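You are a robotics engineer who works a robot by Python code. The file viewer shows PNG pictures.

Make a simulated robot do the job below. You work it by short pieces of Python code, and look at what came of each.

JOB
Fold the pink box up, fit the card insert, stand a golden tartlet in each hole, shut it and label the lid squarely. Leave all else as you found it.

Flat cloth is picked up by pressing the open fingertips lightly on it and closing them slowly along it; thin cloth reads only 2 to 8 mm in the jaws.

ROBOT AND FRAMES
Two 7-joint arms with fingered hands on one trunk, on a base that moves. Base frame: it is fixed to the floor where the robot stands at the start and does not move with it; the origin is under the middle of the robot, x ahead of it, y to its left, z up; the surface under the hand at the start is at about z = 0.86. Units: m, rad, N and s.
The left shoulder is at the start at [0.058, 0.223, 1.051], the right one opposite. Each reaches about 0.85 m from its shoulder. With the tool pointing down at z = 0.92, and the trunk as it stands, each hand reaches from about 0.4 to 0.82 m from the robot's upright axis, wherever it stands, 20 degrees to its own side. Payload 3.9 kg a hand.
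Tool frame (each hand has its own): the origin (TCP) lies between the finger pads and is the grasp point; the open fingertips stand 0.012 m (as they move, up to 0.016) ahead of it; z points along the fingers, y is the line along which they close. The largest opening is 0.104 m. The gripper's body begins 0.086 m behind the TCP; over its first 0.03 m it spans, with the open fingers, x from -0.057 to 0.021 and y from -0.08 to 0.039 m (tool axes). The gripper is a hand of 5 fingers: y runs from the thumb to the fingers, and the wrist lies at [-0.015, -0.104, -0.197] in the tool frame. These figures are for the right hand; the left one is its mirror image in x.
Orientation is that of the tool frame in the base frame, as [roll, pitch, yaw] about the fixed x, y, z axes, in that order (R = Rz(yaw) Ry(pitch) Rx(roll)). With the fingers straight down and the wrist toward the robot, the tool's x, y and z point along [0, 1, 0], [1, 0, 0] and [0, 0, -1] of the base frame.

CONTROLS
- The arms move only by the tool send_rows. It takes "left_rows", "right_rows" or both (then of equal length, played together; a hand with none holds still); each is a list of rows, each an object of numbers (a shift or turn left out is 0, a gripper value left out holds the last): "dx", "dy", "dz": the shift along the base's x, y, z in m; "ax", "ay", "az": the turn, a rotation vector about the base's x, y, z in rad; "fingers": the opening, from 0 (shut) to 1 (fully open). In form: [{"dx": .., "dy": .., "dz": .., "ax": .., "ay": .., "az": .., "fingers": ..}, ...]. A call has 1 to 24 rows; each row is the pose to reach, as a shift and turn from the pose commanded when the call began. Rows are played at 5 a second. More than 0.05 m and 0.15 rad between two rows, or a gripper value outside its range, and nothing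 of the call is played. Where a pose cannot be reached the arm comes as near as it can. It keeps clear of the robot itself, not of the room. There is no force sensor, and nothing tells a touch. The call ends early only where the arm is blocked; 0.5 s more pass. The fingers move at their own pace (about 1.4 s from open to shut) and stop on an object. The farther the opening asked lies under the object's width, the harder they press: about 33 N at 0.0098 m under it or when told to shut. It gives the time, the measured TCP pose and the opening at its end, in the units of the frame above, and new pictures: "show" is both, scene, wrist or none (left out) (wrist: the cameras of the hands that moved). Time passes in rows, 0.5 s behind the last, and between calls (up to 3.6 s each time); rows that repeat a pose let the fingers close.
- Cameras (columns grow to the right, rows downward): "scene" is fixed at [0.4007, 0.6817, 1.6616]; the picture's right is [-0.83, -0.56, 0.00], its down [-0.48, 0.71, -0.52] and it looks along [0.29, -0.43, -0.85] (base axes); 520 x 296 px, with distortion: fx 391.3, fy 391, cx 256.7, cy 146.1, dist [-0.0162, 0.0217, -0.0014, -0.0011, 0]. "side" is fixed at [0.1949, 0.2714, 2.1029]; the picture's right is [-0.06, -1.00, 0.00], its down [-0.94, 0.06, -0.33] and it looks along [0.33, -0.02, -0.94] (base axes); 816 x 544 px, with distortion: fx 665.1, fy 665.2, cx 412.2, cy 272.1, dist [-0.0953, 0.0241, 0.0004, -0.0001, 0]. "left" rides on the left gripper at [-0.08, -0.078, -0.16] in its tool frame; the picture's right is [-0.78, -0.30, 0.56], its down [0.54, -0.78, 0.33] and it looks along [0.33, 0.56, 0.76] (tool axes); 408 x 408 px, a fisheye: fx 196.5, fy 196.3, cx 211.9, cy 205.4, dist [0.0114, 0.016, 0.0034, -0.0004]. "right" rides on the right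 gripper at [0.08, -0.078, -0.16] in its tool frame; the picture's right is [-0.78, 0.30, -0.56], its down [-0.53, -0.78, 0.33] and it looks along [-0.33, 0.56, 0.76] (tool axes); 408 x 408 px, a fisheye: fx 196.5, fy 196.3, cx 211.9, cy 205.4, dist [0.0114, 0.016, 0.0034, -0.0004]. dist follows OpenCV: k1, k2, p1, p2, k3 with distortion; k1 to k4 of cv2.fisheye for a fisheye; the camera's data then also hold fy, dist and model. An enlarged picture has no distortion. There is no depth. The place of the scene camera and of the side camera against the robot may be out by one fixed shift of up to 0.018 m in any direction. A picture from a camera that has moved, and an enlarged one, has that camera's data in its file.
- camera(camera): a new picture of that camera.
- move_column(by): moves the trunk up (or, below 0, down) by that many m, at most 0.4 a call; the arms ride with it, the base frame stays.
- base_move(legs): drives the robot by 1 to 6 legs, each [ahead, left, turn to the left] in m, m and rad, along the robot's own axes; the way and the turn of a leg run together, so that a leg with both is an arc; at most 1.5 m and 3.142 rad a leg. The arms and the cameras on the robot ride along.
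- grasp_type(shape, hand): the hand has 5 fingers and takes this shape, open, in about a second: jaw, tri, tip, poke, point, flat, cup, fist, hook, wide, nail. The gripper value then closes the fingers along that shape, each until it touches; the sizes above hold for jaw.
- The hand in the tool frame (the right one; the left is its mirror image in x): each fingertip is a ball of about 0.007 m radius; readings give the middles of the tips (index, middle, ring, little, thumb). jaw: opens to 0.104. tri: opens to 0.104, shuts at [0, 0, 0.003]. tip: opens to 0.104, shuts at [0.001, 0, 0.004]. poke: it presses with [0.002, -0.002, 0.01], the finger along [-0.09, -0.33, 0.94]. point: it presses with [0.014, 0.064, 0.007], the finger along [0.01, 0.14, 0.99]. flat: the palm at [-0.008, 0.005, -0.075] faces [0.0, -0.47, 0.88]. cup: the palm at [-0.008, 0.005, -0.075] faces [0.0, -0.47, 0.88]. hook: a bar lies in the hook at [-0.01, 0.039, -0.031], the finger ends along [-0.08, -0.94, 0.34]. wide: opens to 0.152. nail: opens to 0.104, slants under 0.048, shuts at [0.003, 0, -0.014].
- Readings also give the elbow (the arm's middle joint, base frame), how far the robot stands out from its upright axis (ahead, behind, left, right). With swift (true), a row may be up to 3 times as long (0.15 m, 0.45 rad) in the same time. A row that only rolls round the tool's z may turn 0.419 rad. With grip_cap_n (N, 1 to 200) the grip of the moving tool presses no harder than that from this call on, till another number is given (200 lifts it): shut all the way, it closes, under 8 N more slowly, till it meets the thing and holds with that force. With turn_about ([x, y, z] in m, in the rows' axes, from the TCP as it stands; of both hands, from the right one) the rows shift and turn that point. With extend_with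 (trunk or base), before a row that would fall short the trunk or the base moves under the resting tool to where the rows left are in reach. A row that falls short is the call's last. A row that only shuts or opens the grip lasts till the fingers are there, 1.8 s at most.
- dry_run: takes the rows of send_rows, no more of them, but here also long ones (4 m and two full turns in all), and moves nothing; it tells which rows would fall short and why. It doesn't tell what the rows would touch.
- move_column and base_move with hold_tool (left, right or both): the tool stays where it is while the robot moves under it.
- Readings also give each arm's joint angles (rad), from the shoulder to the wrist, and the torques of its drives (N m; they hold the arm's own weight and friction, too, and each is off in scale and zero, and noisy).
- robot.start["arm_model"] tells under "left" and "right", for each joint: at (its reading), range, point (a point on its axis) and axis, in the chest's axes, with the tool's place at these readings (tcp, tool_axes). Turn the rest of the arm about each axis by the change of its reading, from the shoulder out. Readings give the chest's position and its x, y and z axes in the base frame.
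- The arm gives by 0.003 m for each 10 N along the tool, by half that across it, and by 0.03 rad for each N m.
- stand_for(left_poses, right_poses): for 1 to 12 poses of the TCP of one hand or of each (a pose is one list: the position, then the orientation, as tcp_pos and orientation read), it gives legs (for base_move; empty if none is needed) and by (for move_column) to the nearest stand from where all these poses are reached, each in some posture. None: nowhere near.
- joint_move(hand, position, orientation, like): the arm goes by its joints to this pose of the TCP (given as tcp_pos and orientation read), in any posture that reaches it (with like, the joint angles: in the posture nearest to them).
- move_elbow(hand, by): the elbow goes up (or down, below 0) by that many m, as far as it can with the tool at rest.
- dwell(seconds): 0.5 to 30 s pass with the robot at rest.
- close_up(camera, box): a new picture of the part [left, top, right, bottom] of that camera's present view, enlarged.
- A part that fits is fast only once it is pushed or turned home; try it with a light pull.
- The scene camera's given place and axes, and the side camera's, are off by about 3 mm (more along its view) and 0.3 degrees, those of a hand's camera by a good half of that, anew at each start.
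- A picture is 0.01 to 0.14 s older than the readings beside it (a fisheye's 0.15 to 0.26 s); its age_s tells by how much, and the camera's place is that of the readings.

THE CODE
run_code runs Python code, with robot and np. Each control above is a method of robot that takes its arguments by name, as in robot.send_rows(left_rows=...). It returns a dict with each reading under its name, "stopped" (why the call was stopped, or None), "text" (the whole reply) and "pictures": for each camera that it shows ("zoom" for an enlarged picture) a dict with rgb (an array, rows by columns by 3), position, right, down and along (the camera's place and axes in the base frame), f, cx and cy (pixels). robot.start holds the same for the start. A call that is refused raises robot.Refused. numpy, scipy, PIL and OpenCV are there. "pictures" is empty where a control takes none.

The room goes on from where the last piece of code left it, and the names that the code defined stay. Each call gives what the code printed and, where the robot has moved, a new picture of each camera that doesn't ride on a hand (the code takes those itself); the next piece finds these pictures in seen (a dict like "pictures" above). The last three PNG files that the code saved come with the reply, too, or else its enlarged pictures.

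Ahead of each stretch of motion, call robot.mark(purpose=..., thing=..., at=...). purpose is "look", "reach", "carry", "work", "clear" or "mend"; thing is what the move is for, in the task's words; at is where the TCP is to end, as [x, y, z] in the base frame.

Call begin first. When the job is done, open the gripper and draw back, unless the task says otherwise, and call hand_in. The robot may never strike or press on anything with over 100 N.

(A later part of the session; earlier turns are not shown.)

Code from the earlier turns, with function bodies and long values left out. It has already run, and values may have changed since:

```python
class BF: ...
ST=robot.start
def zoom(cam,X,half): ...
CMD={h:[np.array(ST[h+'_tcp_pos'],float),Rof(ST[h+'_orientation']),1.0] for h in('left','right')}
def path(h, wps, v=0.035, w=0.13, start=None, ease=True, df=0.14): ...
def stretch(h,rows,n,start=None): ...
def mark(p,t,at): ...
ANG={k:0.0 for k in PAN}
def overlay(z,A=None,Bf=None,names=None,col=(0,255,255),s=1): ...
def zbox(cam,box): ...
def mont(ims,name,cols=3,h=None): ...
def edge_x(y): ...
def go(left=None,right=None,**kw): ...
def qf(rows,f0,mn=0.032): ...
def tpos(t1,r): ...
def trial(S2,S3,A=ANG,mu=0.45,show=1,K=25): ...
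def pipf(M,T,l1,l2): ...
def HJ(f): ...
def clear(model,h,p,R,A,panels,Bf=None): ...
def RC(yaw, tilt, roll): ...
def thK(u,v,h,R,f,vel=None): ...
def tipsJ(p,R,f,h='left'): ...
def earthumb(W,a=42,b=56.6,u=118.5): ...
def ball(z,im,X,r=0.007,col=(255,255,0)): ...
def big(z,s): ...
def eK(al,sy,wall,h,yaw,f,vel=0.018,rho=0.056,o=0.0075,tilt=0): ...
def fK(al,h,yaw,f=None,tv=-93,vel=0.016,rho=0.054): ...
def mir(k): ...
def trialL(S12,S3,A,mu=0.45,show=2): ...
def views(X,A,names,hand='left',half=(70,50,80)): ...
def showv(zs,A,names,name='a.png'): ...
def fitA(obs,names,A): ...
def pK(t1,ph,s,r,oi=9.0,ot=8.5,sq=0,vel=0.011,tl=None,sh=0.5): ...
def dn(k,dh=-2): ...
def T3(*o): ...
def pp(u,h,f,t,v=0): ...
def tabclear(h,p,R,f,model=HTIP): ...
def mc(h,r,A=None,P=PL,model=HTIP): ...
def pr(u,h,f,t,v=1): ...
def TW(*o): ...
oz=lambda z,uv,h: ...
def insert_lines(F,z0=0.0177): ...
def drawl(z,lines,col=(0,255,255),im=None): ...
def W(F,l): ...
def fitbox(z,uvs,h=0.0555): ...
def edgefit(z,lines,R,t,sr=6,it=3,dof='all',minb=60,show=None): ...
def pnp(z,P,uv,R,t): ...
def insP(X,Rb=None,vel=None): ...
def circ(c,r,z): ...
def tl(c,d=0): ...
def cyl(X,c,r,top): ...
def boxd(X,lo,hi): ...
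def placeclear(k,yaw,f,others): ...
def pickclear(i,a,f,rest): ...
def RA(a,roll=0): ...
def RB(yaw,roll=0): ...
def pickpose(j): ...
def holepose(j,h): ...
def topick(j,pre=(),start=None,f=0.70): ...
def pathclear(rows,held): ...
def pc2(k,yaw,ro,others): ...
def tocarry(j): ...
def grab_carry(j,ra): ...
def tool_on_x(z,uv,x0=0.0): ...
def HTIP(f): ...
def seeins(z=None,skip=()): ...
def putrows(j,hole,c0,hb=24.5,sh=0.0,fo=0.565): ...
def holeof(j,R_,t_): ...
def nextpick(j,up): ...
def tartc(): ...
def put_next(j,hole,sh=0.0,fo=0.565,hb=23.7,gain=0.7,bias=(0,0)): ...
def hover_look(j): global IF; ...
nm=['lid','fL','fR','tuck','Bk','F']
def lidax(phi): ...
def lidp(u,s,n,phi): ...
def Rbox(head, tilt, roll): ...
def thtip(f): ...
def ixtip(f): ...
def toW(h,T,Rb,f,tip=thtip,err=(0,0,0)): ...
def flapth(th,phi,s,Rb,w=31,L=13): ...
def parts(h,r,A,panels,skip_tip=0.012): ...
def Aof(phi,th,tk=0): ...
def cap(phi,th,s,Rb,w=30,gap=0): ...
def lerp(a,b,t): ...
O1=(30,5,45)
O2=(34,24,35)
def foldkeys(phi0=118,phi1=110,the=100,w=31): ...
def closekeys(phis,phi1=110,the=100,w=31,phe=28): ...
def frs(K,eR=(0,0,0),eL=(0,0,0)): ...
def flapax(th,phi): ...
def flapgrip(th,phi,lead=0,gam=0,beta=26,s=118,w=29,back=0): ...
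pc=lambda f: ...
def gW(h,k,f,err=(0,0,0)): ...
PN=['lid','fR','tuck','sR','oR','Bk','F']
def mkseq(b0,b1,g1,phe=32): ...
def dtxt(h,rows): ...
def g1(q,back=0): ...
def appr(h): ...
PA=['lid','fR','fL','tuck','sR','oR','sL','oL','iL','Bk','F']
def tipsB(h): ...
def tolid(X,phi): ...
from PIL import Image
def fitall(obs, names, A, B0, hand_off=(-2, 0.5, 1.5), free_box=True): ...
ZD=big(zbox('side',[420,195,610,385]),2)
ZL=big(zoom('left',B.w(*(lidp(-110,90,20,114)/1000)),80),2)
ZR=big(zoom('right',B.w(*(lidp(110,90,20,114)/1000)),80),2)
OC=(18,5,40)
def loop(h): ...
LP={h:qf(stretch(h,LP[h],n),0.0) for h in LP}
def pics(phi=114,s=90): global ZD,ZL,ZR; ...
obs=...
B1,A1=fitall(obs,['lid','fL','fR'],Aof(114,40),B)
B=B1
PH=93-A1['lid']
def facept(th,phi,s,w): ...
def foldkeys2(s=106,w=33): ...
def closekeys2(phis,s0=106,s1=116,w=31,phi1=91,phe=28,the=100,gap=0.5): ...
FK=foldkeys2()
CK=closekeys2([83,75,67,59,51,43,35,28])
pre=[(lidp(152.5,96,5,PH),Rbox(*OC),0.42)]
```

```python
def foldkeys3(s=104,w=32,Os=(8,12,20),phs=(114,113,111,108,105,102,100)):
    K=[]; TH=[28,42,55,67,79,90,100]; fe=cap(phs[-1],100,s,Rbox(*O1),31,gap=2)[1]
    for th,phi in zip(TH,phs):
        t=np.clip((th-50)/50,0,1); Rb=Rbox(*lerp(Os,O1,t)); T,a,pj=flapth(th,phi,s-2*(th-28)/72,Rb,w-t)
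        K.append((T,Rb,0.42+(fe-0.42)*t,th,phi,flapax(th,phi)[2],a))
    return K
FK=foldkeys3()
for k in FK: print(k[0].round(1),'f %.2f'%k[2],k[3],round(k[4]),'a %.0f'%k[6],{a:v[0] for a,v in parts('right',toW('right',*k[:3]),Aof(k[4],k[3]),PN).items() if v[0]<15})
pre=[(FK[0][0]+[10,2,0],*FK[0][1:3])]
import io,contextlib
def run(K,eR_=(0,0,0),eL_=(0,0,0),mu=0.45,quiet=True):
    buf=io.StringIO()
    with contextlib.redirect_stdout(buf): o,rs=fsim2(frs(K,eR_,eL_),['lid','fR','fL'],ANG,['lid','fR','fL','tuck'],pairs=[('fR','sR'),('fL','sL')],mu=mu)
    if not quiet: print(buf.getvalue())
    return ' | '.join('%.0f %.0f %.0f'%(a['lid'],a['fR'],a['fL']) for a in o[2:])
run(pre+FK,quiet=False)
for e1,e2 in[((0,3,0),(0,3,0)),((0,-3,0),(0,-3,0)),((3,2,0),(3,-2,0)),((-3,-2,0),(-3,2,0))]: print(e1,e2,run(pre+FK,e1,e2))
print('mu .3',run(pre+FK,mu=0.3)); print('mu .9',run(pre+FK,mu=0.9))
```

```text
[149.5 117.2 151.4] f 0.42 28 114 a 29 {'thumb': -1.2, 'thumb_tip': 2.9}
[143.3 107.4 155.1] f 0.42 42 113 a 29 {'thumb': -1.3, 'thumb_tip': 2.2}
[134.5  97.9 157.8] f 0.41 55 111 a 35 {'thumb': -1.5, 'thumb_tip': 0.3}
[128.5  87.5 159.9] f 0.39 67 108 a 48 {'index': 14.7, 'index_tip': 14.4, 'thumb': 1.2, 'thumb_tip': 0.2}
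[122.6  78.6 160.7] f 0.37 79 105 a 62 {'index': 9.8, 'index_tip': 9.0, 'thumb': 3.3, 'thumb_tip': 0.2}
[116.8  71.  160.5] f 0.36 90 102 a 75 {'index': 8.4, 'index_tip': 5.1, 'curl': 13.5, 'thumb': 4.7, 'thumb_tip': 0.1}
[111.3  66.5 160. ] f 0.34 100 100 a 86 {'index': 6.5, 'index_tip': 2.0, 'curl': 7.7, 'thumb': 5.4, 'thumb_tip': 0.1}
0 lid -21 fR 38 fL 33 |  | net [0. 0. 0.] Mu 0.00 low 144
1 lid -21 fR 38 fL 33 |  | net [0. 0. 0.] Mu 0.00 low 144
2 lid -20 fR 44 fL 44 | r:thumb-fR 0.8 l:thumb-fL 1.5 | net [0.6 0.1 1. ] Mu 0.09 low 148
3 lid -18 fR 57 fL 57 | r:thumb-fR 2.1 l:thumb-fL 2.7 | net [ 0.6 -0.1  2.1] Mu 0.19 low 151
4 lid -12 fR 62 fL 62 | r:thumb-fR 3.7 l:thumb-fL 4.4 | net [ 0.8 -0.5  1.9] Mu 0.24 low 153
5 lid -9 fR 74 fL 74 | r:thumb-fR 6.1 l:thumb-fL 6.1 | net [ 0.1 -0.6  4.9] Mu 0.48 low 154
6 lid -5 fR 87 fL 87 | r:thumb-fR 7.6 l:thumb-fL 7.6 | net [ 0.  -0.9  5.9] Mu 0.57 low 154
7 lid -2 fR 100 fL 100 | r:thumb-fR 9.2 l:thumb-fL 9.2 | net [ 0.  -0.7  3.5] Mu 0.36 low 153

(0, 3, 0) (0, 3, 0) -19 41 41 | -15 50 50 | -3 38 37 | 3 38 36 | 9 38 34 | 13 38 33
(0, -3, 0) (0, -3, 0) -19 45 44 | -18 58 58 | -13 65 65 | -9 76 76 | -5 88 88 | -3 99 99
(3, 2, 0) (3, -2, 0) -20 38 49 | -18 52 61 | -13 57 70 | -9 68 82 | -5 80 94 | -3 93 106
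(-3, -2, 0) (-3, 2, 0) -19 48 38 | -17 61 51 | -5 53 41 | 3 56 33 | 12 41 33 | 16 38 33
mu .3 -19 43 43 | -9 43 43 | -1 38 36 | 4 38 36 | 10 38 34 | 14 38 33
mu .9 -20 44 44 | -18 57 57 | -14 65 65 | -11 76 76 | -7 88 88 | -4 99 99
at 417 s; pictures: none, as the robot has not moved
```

```python
def foldkeys3(s=104,w=31,Os=(4,14,15),phs=(114,114,113,112,110,107,104,100)):
    K=[]; TH=[28,42,55,67,77,86,94,100]; TT=[0,0,0,0,0.2,0.47,0.75,1]; fe=cap(phs[-1],100,s,Rbox(*O1),31,gap=2)[1]
    for th,phi,t in zip(TH,phs,TT):
        Rb=Rbox(*lerp(Os,O1,t)); T,a,pj=flapth(th,phi,s-5*(th-28)/72,Rb,w)
        K.append((T,Rb,0.42+(fe-0.42)*t,th,phi,flapax(th,phi)[2],a))
    return K
FK=foldkeys3()
for k in FK: print(k[0].round(1),'f %.2f'%k[2],k[3],round(k[4]),'a %.0f'%k[6],{a:v[0] for a,v in parts('right',toW('right',*k[:3]),Aof(k[4],k[3]),PN).items() if v[0]<15})
pre=[(FK[0][0]+[10,2,0],*FK[0][1:3])]
run(pre+FK,quiet=False)
for e1,e2 in[((0,4,0),(0,4,0)),((0,-4,0),(0,-4,0)),((3,2,0),(3,-2,0)),((-3,-2,0),(-3,2,0))]: print(e1,e2,run(pre+FK,e1,e2))
print('mu .3',run(pre+FK,mu=0.3)); print('mu .9',run(pre+FK,mu=0.9))
```

```text
[151.3 117.6 151.2] f 0.42 28 114 a 20 {'thumb': -1.2, 'thumb_tip': 3.6}
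[145.2 109.3 153.9] f 0.42 42 114 a 20 {'thumb': -1.2, 'thumb_tip': 3.2}
[137.8 101.2 156.1] f 0.42 55 113 a 20 {'thumb': -1.3, 'thumb_tip': 2.2}
[129.8  95.  157.3] f 0.42 67 112 a 21 {'thumb': -1.3, 'thumb_tip': 0.7}
[123.6  88.1 158.2] f 0.40 77 110 a 32 {'index': 11.0, 'index_tip': 12.3, 'thumb': 0.9, 'thumb_tip': 0.2}
[118.9  80.5 158.5] f 0.38 86 107 a 50 {'index': 8.7, 'index_tip': 8.6, 'thumb': 3.1, 'thumb_tip': 0.2}
[114.6  73.8 158.1] f 0.36 94 104 a 68 {'index': 7.6, 'index_tip': 5.2, 'curl': 11.2, 'thumb': 4.7, 'thumb_tip': 0.1}
[111.3  66.  157. ] f 0.34 100 100 a 86 {'index': 6.5, 'index_tip': 2.0, 'curl': 7.7, 'thumb': 5.4, 'thumb_tip': 0.1}
0 lid -21 fR 38 fL 33 |  | net [0. 0. 0.] Mu 0.00 low 144
1 lid -21 fR 38 fL 33 |  | net [0. 0. 0.] Mu 0.00 low 144
2 lid -20 fR 43 fL 43 | r:thumb-fR 0.9 l:thumb-fL 1.7 | net [ 0.8 -0.1 -0.6] Mu -0.03 low 147
3 lid -19 fR 56 fL 56 | r:thumb-fR 2.1 l:thumb-fL 2.7 | net [ 0.6 -0.1  0.4] Mu 0.05 low 149
4 lid -18 fR 68 fL 68 | r:thumb-fR 3.0 l:thumb-fL 3.5 | net [ 0.5 -0.2  0.3] Mu 0.06 low 150
5 lid -15 fR 74 fL 74 | r:thumb-fR 5.5 l:thumb-fL 5.5 | net [ 0.1 -0.3  1.6] Mu 0.18 low 151
6 lid -11 fR 83 fL 83 | r:thumb-fR 6.6 l:thumb-fL 6.6 | net [ 0.  -0.6  1.7] Mu 0.22 low 151
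7 lid -8 fR 92 fL 92 | r:thumb-fR 7.6 l:thumb-fL 7.6 | net [ 0.  -0.5  0.3] Mu 0.10 low 151
8 lid -3 fR 100 fL 100 | r:thumb-fR 8.4 l:thumb-fL 8.4 | net [ 0.  -0.4  0.2] Mu 0.08 low 150

(0, 4, 0) (0, 4, 0) -20 42 42 | -19 54 54 | -18 66 66 | -15 72 72 | -12 82 82 | -8 92 92 | -4 101 101
(0, -4, 0) (0, -4, 0) -20 44 44 | -19 57 57 | -18 69 69 | -15 76 76 | -11 84 84 | -8 92 92 | -3 99 99
(3, 2, 0) (3, -2, 0) -21 38 49 | -19 51 61 | -17 63 72 | -15 68 80 | -11 76 90 | -7 85 99 | -3 93 106
(-3, -2, 0) (-3, 2, 0) -20 48 38 | -18 60 51 | -17 72 62 | -14 80 67 | -10 90 75 | -7 99 85 | -2 106 93
mu .3 -20 43 43 | -18 55 55 | -16 66 66 | -2 52 52 | 4 43 43 | 10 38 34 | 15 38 33
mu .9 -20 44 44 | -19 56 56 | -18 68 68 | -16 75 75 | -12 83 83 | -8 92 92 | -4 100 100
at 417 s; pictures: none, as the robot has not moved
```

```python
EH={'right':np.array([-3.0,2.5,2.5]),'left':np.array([-1.5,2.5,0.5])}
DEF=[0,1.2,2.6,4,6,7.3,8.2,8.8]
def foldrows(h):
    wps=[toW(h,FK[0][0]+[7,2,0],Rbox(*lerp(OC,(4,14,15),0.8)),0.42,err=EH[h])+(0.02,)]
    wps+=[toW(h,k[0]-[d,0,0],k[1],k[2],err=EH[h])+(0.010,) for k,d in zip(FK,DEF)]
    return path(h,wps,w=0.13)
FR={h:foldrows(h) for h in('left','right')}; n=max(len(r) for r in FR.values()); print(n)
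FR={h:qf(stretch(h,FR[h],n),0.42) for h in FR}
for h in FR: print(h,[ '%.0f%s'%min((v[0],a[0]) for a,v in parts(h,r,ANG,PA).items()) for r in FR[h][:7]],[round(r[2],2) for r in FR[h]])
mark('work','lid flaps of the pink box',FR['left'][-1][0])
go(FR['left'],FR['right'])
pics(100)
for h in('left','right'): print(h,tolid(tipsB(h),97).round(1),ST[h+'_fingertips'][0],ST[h+'_fingertips'][4])
```

```text
15
left ['14t', '16t', '15t', '12t', '2t', '-5t', '-8t'] [0.42, 0.42, 0.42, 0.42, 0.42, 0.42, 0.42, 0.42, 0.42, 0.42, 0.39, 0.39, 0.39, 0.34, 0.34]
right ['17t', '16t', '14t', '11t', '0t', '-8t', '-8t'] [0.42, 0.42, 0.42, 0.42, 0.42, 0.42, 0.42, 0.42, 0.42, 0.42, 0.39, 0.39, 0.39, 0.34, 0.34]
left tcp [0.5693 0.1507 1.0223] err mm [-1.2  2.   0.8] rot [ 0.1 -0.1 -0. ] w 0.0364 elbow [0.296, 0.512, 1.0837] q [1.843, 0.634, -1.442, 1.314, 2.211, -0.911, 0.251]
right tcp [ 0.569  -0.0352  1.0232] err mm [-1.2 -2.1 -0.3] rot [0.  0.  0.2] w 0.0397 elbow [0.2697, -0.3386, 1.081] q [1.854, 0.806, -1.463, 1.258, 2.36, -1.054, 0.042]
t 420.4 chest [-0.0104, 0.1077, 1.0572]
left [[ -79.7  109.9  -16.8]
 [-106.2  102.    28.9]] [0.0004, 0.0254, 0.0046] [-0.0015, -0.0279, 0.003]
right [[ 76.3 110.9 -15.8]
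 [103.9 101.5  30.3]] [-0.0004, 0.0242, 0.0041] [0.0001, -0.0303, 0.0031]
at 421 s; pictures: scene, side, a.png, b.png
```

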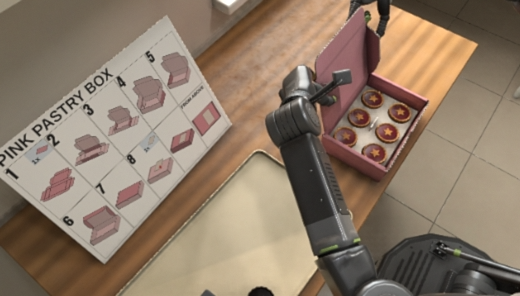

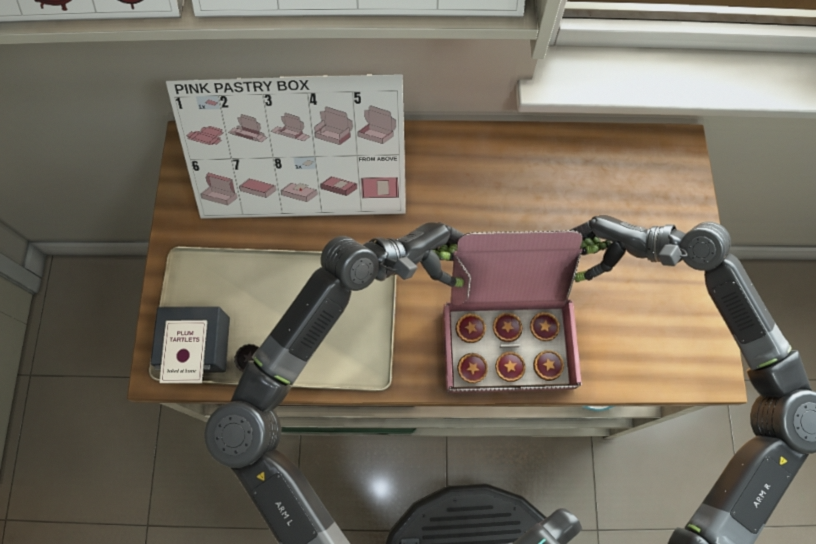

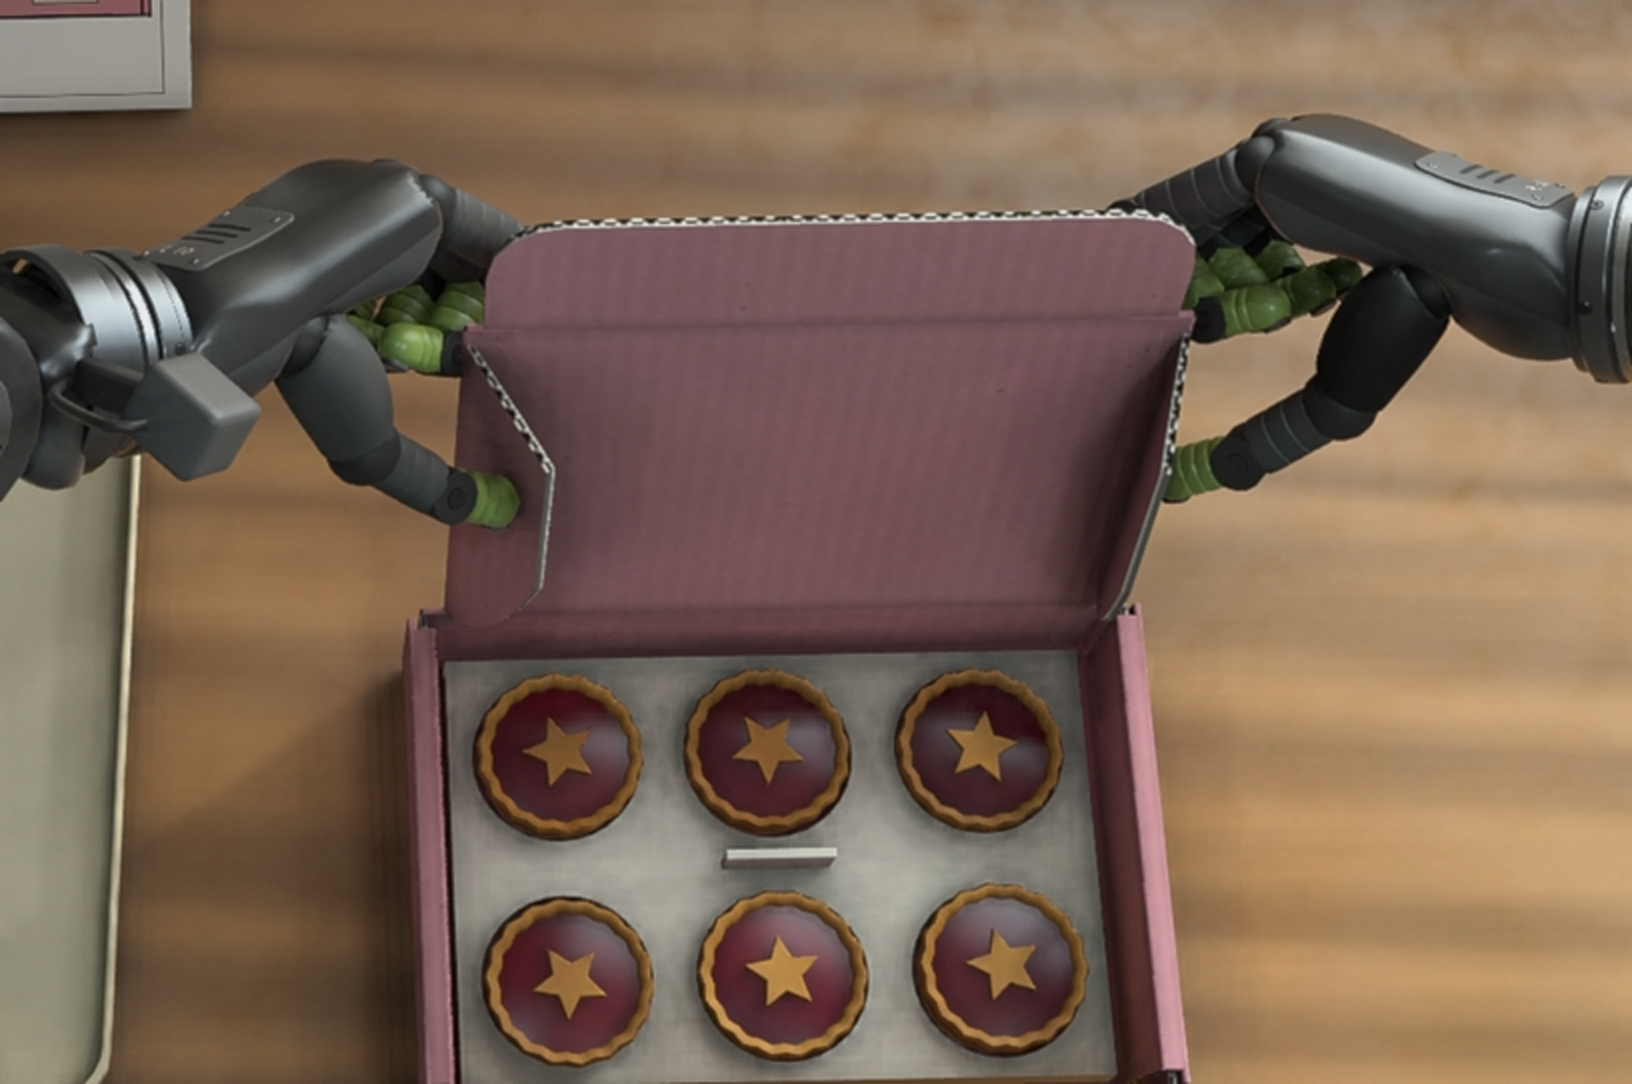

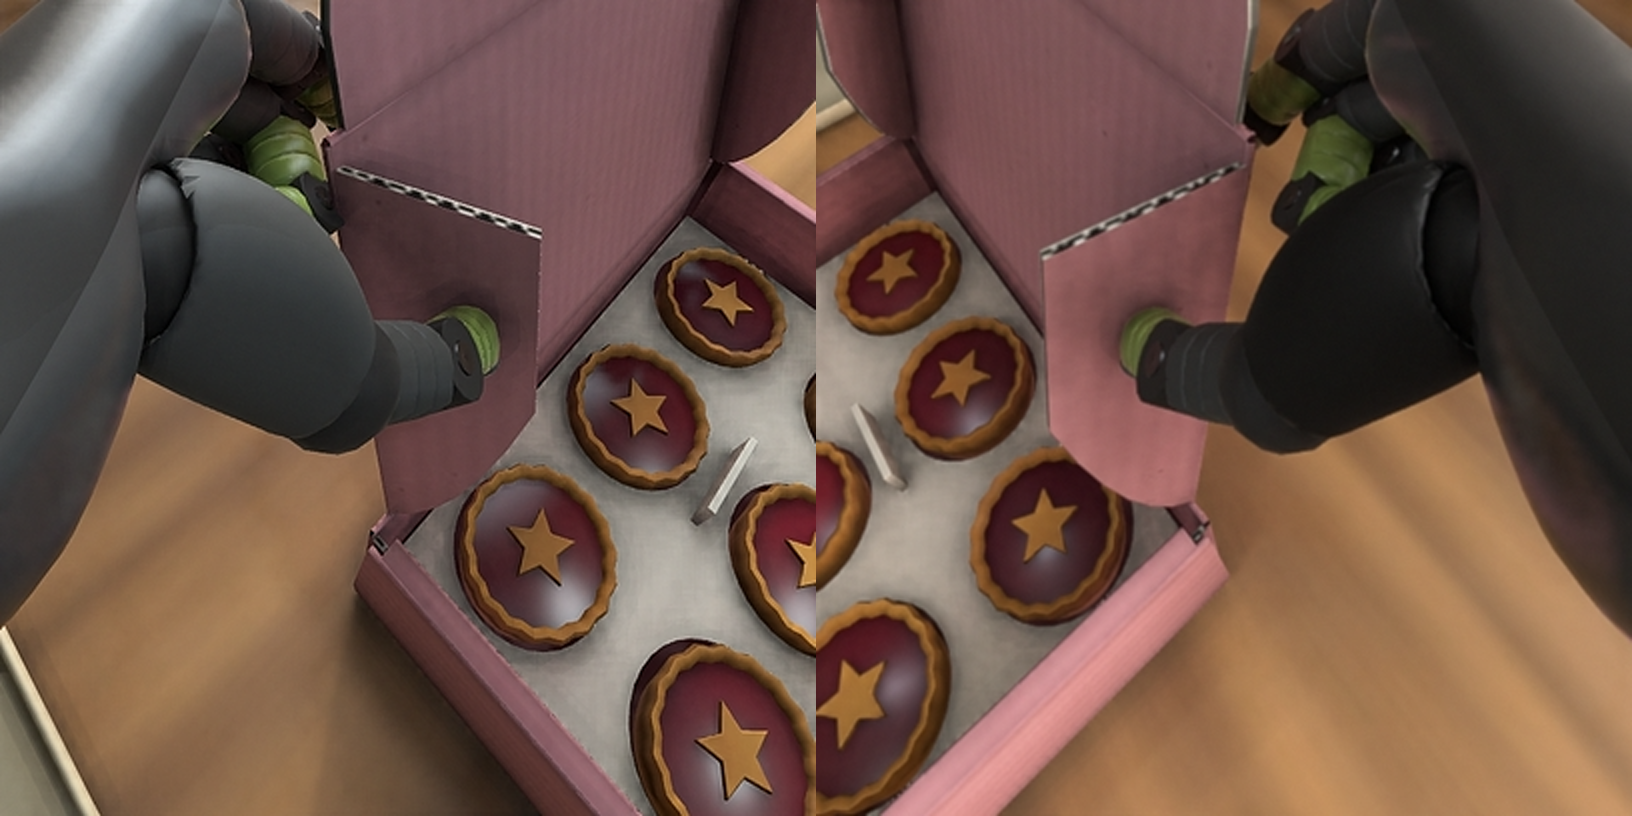

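```python
ZD2=big(zbox('side',[420,215,610,405]),2)
Image.fromarray(ZD2['rgb']).save('a.png')
obs=[(ZD,'B',(-112.3,75,55.5),(437,629),0),(ZD,'B',(112.3,75,55.5),(1117,617),0),(ZD,'B',(112.3,-75,55.5),(1163,1070),0),
(ZD,'lid',(108.5,282.5),(1192,313),0),(ZD,'lid',(-108.5,282.5),(466,327),0),(ZD,'fR',(152,261),(1169,465),0),(ZD,'fL',(-152,261),(551,468),0),(ZD,'fL',(-152,198),(542,588),0),
(ZL,'lid',(-108.5,282.5),(329,140),1),(ZL,'fL',(-152,261),(542,235),1),(ZL,'fL',(-152,198),(535,412),1),(ZR,'lid',(108.5,282.5),(1251-816,133),1),(ZR,'fR',(152,261),(1042-816,256),1),(ZR,'fR',(152,198),(1050-816,423),1)]
B1,A1=fitall(obs,['lid','fL','fR'],Aof(110,105),BF(B.c+[-0.027,0,0],B.th))
B=B1; ANG.update(A1); PH=93-A1['lid']
mont([overlay(ZD2,names=nm+['sL','sR']),overlay(ZL,names=nm+['sL','sR']),overlay(ZR,names=nm+['sL','sR'])],'b.png',3,560)
for h in('left','right'): print(h,tolid(tipsB(h),PH).round(1),ST[h+'_joint torques'])
print('front',B.w(-0.119,-0.0775,0),B.w(0.119,-0.0775,0),edge_x(0.18),edge_x(-0.06))
```

```text
box [0.4548 0.0633 0.86  ] -1.88 {'lid': -14.6, 'fL': 121.3, 'fR': 104.3} [-0.2  0.4  0.1 -0.6  0.8 -0.   0.8  0.1  0.2  0.7 -0.5  1.3 -0.7  0.2 -1.7  0.6 -0.8 -0.6 -0.8 -1.6  0.4 -1.7 -0.7 -0.7  0.3 -0.7 -0.1  1.1]
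left [[ -76.4  117.9  -17.5]
 [-101.4  101.5   26.7]] [16.23, -2.43, 7.21, 0.37, 1.13, 0.86, -0.01]
right [[ 79.6 120.1 -20.9]
 [108.6 102.7  21.8]] [16.53, -3.95, 8.09, 1.4, 1.34, 1.09, 0.29]
front [0.3813 0.1848 0.86  ] [ 0.3735 -0.0531  0.86  ] 0.36086 0.34598
at 421 s; pictures: a.png, b.png
```

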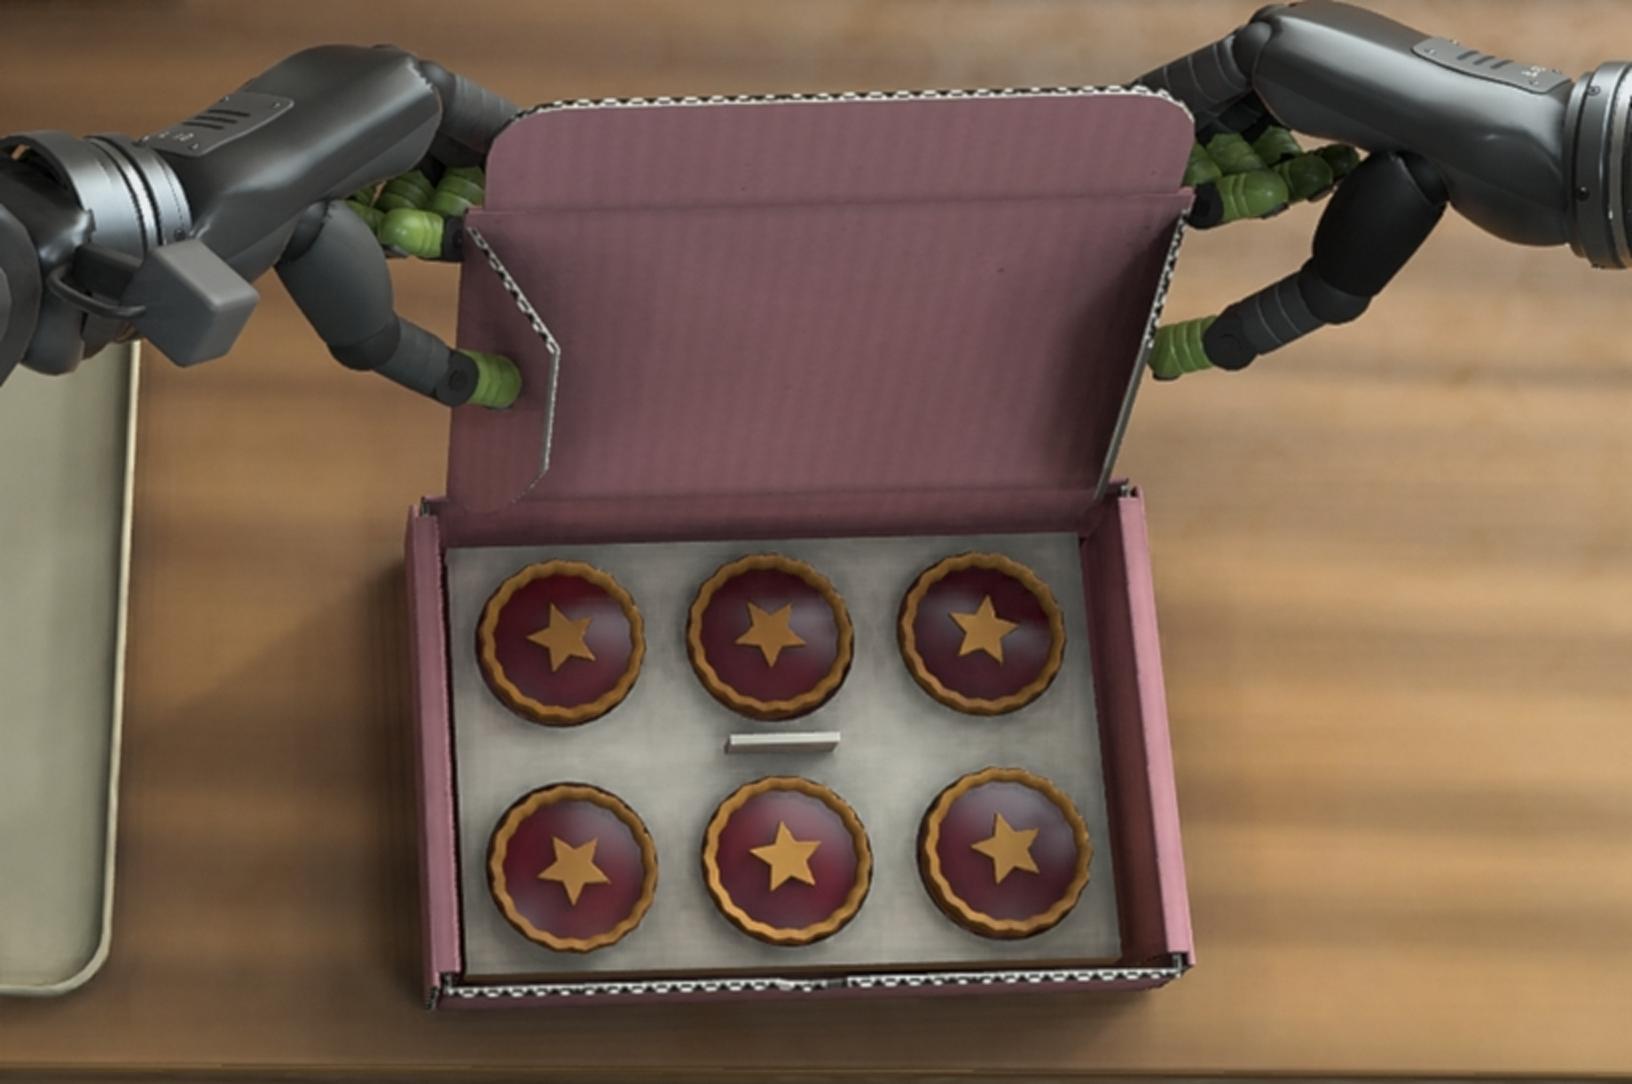

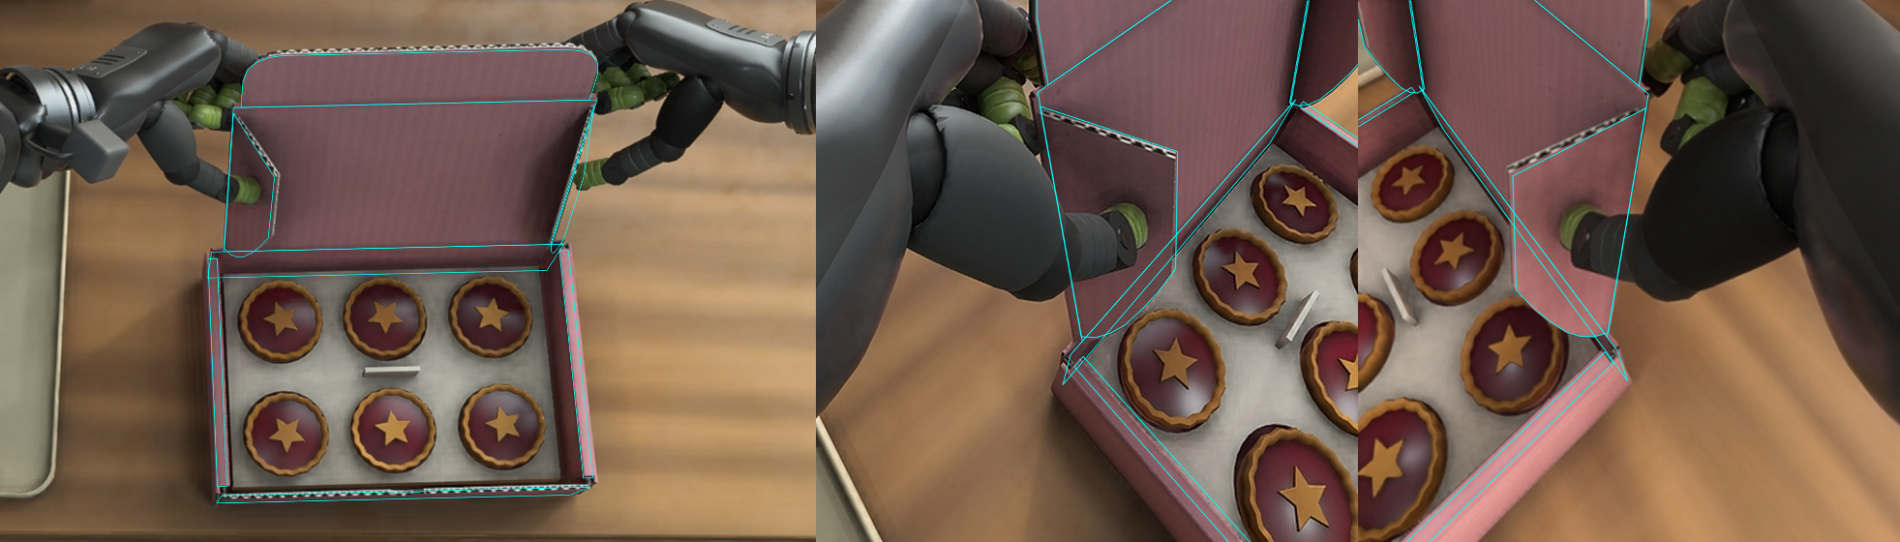

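```python
TL={}; OFF={}
for h,sg in(('left',-1),('right',1)):
    t=tolid(tipsB(h),PH)[1]; TL[h]=np.array([sg*t[0],t[1],t[2]])
    p,R,f=CMD[h]; OFF[h]=B.l(p+R@thtip(f)/1000)*1000-tipsB(h)[1]
print(TL,OFF)
def hold(h,phi,ui,si,ni=-7.5,zd=(-0.75,0,-0.66),ds=0,dv=0,du=0,cmd=True):
    T=lidp(TL[h][0]+du,TL[h][1]+ds,TL[h][2],phi); I=lidp(ui,si,ni,phi); y=I-T; d=np.linalg.norm(y); y/=d
    z=np.array(zd,float); z-=y*(z@y); z/=np.linalg.norm(z); Rb=np.array([np.cross(y,z),y,z]).T; f=(d-14.5)/103.2
    return toW(h,T+[0,dv,0],Rb,f,err=OFF[h] if cmd else (0,0,0))
def Aof2(phi,tk=0): return {**ANG,'lid':93-phi,'tuck':tk}
for h in('left','right'):
    print(h,(B.M.T@CMD[h][1]).round(2).T[1:])
    for phi,ui,si,zd in[(105,78,140,(-0.75,-0.2,-0.5)),(105,78,140,(-0.75,-0.4,-0.3)),(95,78,142,(-0.75,-0.2,-0.5)),(84,78,140,(-0.75,-0.1,-0.55)),(72,78,130,(-0.75,-0.05,-0.6)),(58,78,112,(-0.75,0,-0.66)),(42,78,96,(-0.7,0,-0.7)),(28,78,84,(-0.7,0,-0.7))]:
        r=hold(h,phi,ui,si,zd=zd,cmd=False); wr=r[0]+r[1]@[-0.015*(1 if h=='right' else -1),-0.104,-0.197]
        print(phi,'f %.2f'%r[2],(B.M.T@r[1]).round(2).T[1:].tolist(),{a:v for a,v in parts(h,r,Aof2(phi),PA).items() if v[0]<12 and 'tip' not in a},(B.l(wr)*1000).round(0))
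```

```text
{'left': array([101.4368, 101.4506,  26.6927]), 'right': array([108.6352, 102.6866,  21.7867])} {'left': array([ 2.1022,  4.4863, -1.2207]), 'right': array([-4.5862,  5.7498,  1.0889])}
left [[ 0.47  0.88  0.09]
 [ 0.65 -0.28 -0.7 ]]
105 f 0.41 [[0.41, 0.76, 0.5], [0.86, -0.14, -0.49]] {'index': (0.7, 'lid'), 'curl': (2.8, 'lid'), 'thumb': (5.5, 'fL')} [-308.   61.  209.]
105 f 0.41 [[0.41, 0.76, 0.5], [0.91, -0.33, -0.26]] {'index': (1.8, 'lid'), 'curl': (6.4, 'lid'), 'thumb': (5.0, 'fL')} [-315.   97.  160.]
95 f 0.42 [[0.4, 0.65, 0.65], [0.89, -0.11, -0.44]] {'index': (1.0, 'lid'), 'curl': (4.0, 'fL'), 'thumb': (5.3, 'fL')} [-312.   48.  188.]
84 f 0.41 [[0.41, 0.53, 0.74], [0.88, -0.02, -0.48]] {'index': (1.0, 'lid'), 'curl': (3.7, 'lid'), 'thumb': (5.4, 'fL')} [-312.   20.  184.]
72 f 0.35 [[0.47, 0.47, 0.75], [0.85, 0.01, -0.53]] {'index': (3.4, 'lid'), 'curl': (4.1, 'fL'), 'thumb': (5.6, 'fL')} [-311.   -2.  183.]
58 f 0.27 [[0.55, 0.55, 0.63], [0.75, 0.0, -0.66]] {'index': (6.2, 'lid'), 'curl': (6.3, 'lid'), 'thumb': (5.6, 'fL')} [-303.  -29.  199.]
42 f 0.26 [[0.56, 0.64, 0.52], [0.69, -0.02, -0.72]] {'index': (8.6, 'lid'), 'curl': (9.5, 'fL'), 'thumb': (4.8, 'fL')} [-293.  -51.  196.]
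28 f 0.30 [[0.52, 0.7, 0.49], [0.7, -0.02, -0.72]] {'index': (9.4, 'lid'), 'curl': (9.8, 'fL'), 'thumb': (4.0, 'fL')} [-290.  -65.  174.]
right [[-0.52  0.85  0.09]
 [-0.63 -0.32 -0.7 ]]
105 f 0.41 [[-0.54, 0.67, 0.5], [-0.8, -0.23, -0.55]] {'index': (0.8, 'lid'), 'curl': (5.3, 'fR'), 'thumb': (3.3, 'fR')} [313.  92. 221.]
105 f 0.41 [[-0.54, 0.67, 0.5], [-0.84, -0.43, -0.33]] {'index': (2.0, 'lid'), 'curl': (10.5, 'lid'), 'thumb': (3.1, 'fR')} [317. 131. 174.]
95 f 0.42 [[-0.53, 0.56, 0.63], [-0.83, -0.2, -0.52]] {'index': (1.1, 'lid'), 'curl': (6.9, 'lid'), 'thumb': (3.3, 'fR')} [317.  77. 206.]
84 f 0.41 [[-0.54, 0.45, 0.71], [-0.82, -0.09, -0.57]] {'index': (1.1, 'lid'), 'curl': (6.7, 'lid'), 'thumb': (3.3, 'fR')} [316.  46. 207.]
72 f 0.35 [[-0.61, 0.39, 0.69], [-0.77, -0.06, -0.64]] {'index': (3.8, 'lid'), 'curl': (7.9, 'fR'), 'thumb': (3.5, 'fR')} [313.  23. 213.]
58 f 0.28 [[-0.71, 0.46, 0.54], [-0.64, -0.08, -0.77]] {'index': (6.7, 'lid'), 'thumb': (3.3, 'fR')} [298.  -1. 233.]
42 f 0.28 [[-0.71, 0.57, 0.4], [-0.56, -0.13, -0.82]] {'index': (9.1, 'lid'), 'thumb': (2.6, 'fR')} [286. -20. 230.]
28 f 0.31 [[-0.66, 0.65, 0.37], [-0.58, -0.14, -0.8]] {'index': (9.9, 'lid'), 'thumb': (2.1, 'fR')} [285. -35. 206.]
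at 421 s; pictures: none, as the robot has not moved
```

```python
K1=[(107,78,134,-10,(-0.75,-0.3,-0.55),-1.5,0),(103,78,142,-6.5,(-0.75,-0.25,-0.48),-3,1),(95,78,142,-6,(-0.75,-0.2,-0.5),-3,2),(86,78,140,-6,(-0.75,-0.1,-0.55),-3,3)]
def swing(K,v=0.009):
    R_={h:path(h,[hold(h,k[0],k[1],k[2],k[3],k[4],k[5],k[6])+(v,) for k in K],w=0.11) for h in('left','right')}; n=max(len(r) for r in R_.values())
    return {h:qf(stretch(h,R_[h],n),CMD[h][2]) for h in R_}
SW=swing(K1); print(len(SW['left']),[[round(r[2],2) for r in SW[h]] for h in SW])
mark('work','lid of the pink box',SW['left'][-1][0])
go(SW['left'],SW['right'])
def pics(phi=114,s=90):
    global ZD,ZL,ZR
    ZD=big(zbox('side',[420,225,610,415]),2); ZL=big(zoom('left',B.w(*(lidp(-110,s,20,phi)/1000)),80),2); ZR=big(zoom('right',B.w(*(lidp(110,s,20,phi)/1000)),80),2)
    Image.fromarray(ZD['rgb']).save('a.png'); Image.fromarray(np.hstack([ZL['rgb'],ZR['rgb']])).save('b.png')
pics(86)
for h in('left','right'): print(h,tolid(tipsB(h),86).round(1),ST[h+'_fingertips'][0],ST[h+'_fingertips'][4])
```

```text
11 [[0.34, 0.34, 0.38, 0.38, 0.42, 0.42, 0.42, 0.42, 0.42, 0.42, 0.42], [0.34, 0.34, 0.38, 0.38, 0.42, 0.42, 0.42, 0.42, 0.42, 0.42, 0.42]]
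left tcp [0.5253 0.1519 1.0343] err mm [-1.8  1.2  2. ] rot [0.1 0.3 0.3] w 0.0438 elbow [0.2563, 0.5393, 0.9395] q [1.253, 0.724, -0.855, 1.606, 2.419, -0.663, -0.592]
right tcp [ 0.5229 -0.0337  1.036 ] err mm [-2.  -3.9  0.4] rot [ 0.3  0.3 -0.3] w 0.0448 elbow [0.233, -0.3485, 0.9497] q [1.23, 0.845, -0.707, 1.491, 2.45, -0.983, -0.654]
t 424.1 chest [-0.0093, 0.1086, 1.0543]
left [[-75.5 138.8 -12.9]
 [-99.5  99.1  20.4]] [0.0012, 0.0288, 0.0045] [0.0003, -0.0282, 0.0032]
right [[ 75.1 140.6 -13.6]
 [107.7 100.3  15.9]] [-0.0002, 0.0299, 0.0047] [0.0006, -0.0297, 0.003]
at 424 s; pictures: scene, side, a.png, b.png
```

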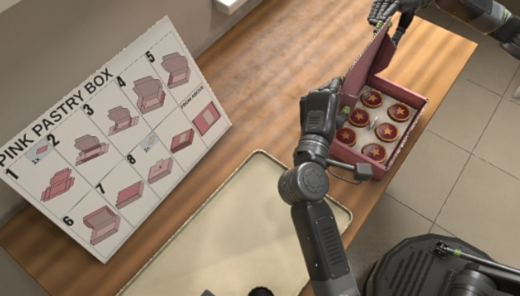

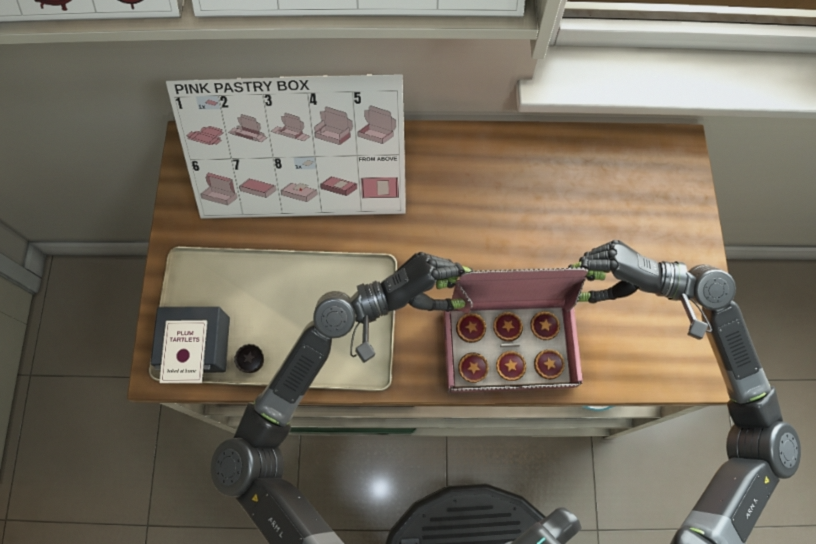

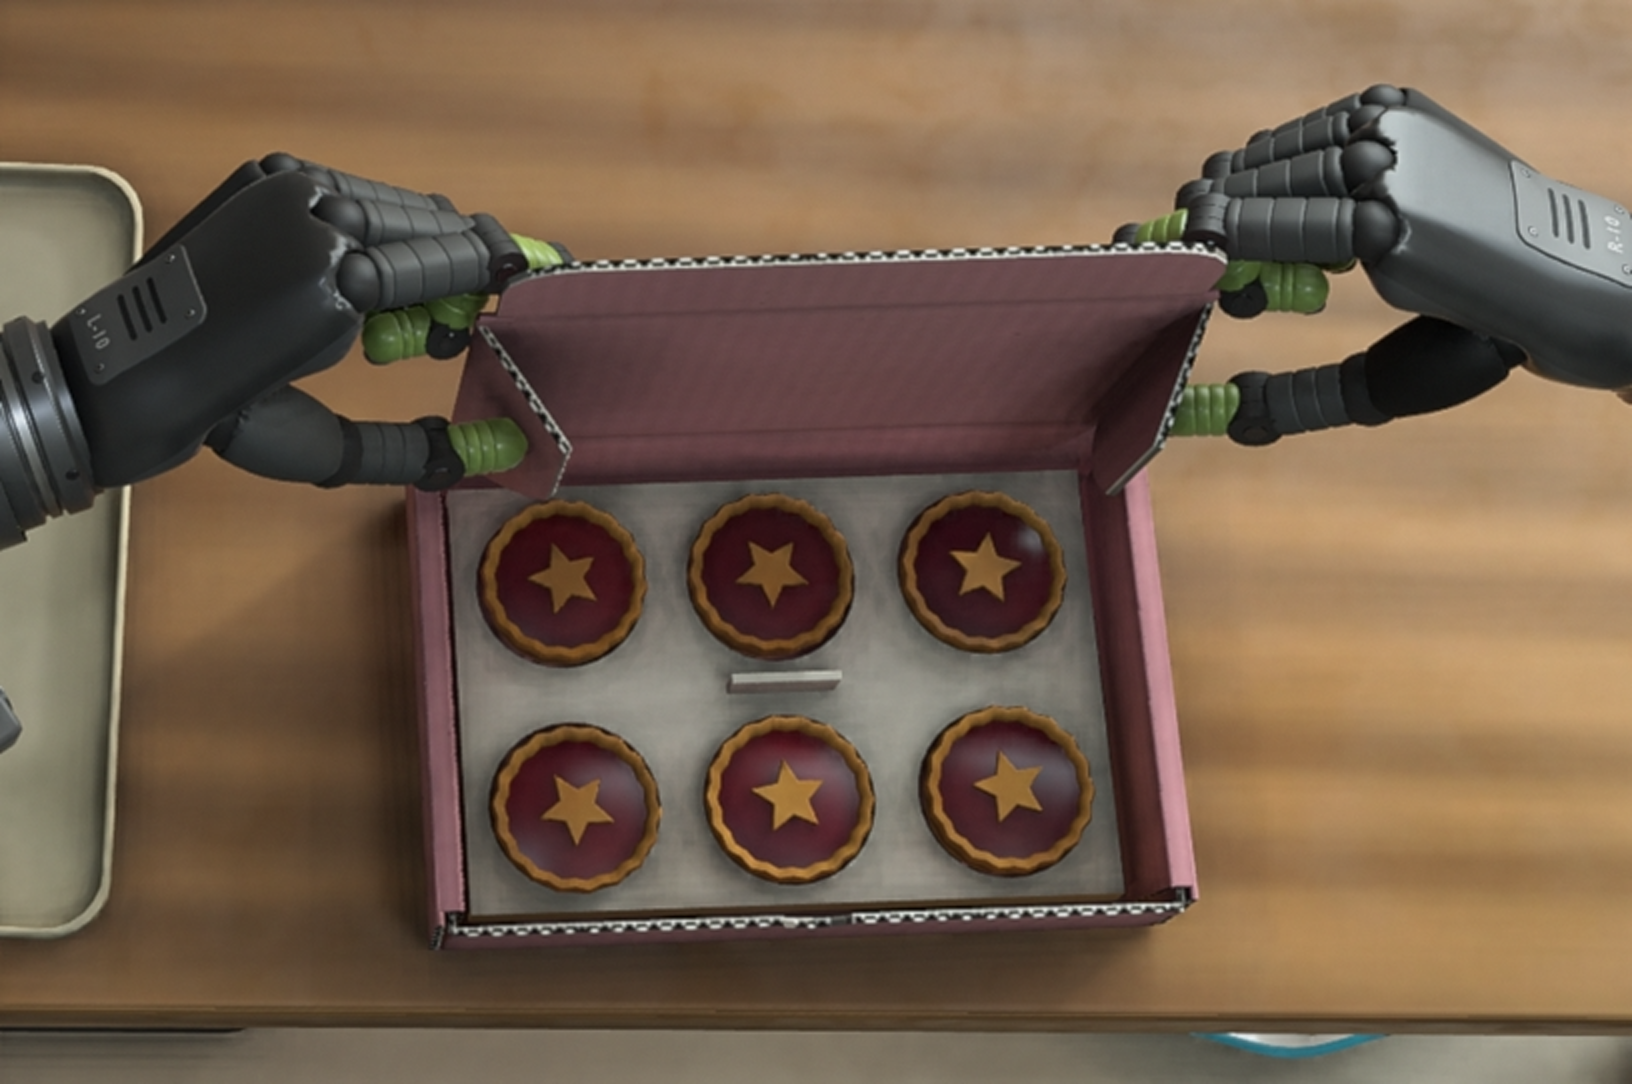

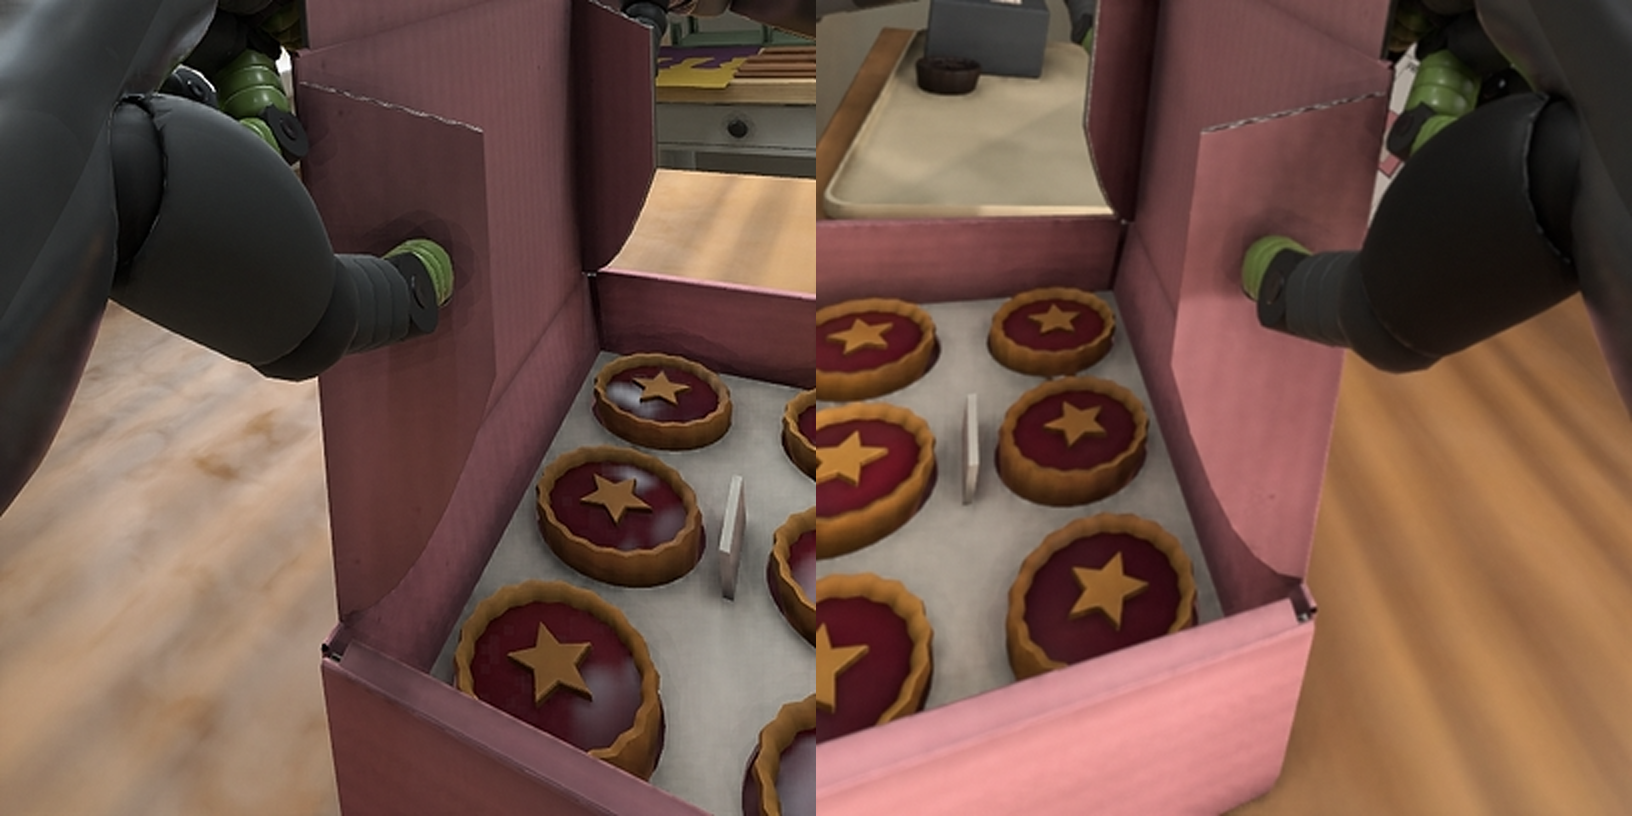

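```python
obs=[(ZD,'B',(112.3,-75,55.5),(1171,887),0),(ZD,'B',(-112.3,-75,55.5),(466,910),0),
(ZD,'lid',(108.5,282.5),(1219,291),0),(ZD,'lid',(-108.5,282.5),(478,314),0),(ZD,'fR',(152,261),(1160,447),0),(ZD,'fL',(-152,261),(569,452),0),(ZD,'fL',(-152,198),(553,495),0),(ZD,'fR',(152,198),(1109,492),0),
(ZL,'lid',(-108.5,282.5),(296,52),1),(ZL,'fL',(-152,261),(483,130),1),(ZL,'fL',(-152,198),(496,377),1),(ZR,'lid',(108.5,282.5),(1387-816,62),1),(ZR,'fR',(152,261),(1202-816,131),1),(ZR,'fR',(152,198),(1172-816,365),1),
(ZL,'B',(-112.3,75,55.5),(352,642),1),(ZR,'B',(112.3,75,55.5),(1283-816,598),1)]
B1,A1=fitall(obs,['lid','fL','fR'],Aof(88,110),B)
B=B1; ANG.update(A1); PH=93-A1['lid']
mont([overlay(ZD,names=nm+['sL','sR']),overlay(ZL,names=nm+['sL','sR']),overlay(ZR,names=nm+['sL','sR'])],'b.png',3,560)
for h in('left','right'): print(h,tolid(tipsB(h),PH).round(1),ST[h+'_joint torques'])
```

```text
box [0.4567 0.0614 0.86  ] -1.02 {'lid': 6.0, 'fL': 125.5, 'fR': 111.9} [ 0.5 -0.3 -0.4  1.   0.4  1.1  0.2  2.2  0.1 -0.2 -0.4 -0.2 -1.   1.2  0.9  0.7 -0.  -1.5 -0.8 -3.1 -0.8 -5.2  0.6 -1.1 -0.4 -2.9 -0.6 -3.6 -0.1 -3.5  1.9
 -1.5]
left [[ -76.2  139.    -9.7]
 [-100.6   98.8   22.5]] [14.33, 2.0, 5.18, 2.15, 0.4, 0.3, -0.15]
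right [[ 74.5 140.9  -8.1]
 [106.6 100.2  21.2]] [14.03, 1.71, 5.96, 3.63, 0.64, 0.54, -0.02]
at 424 s; pictures: b.png
```

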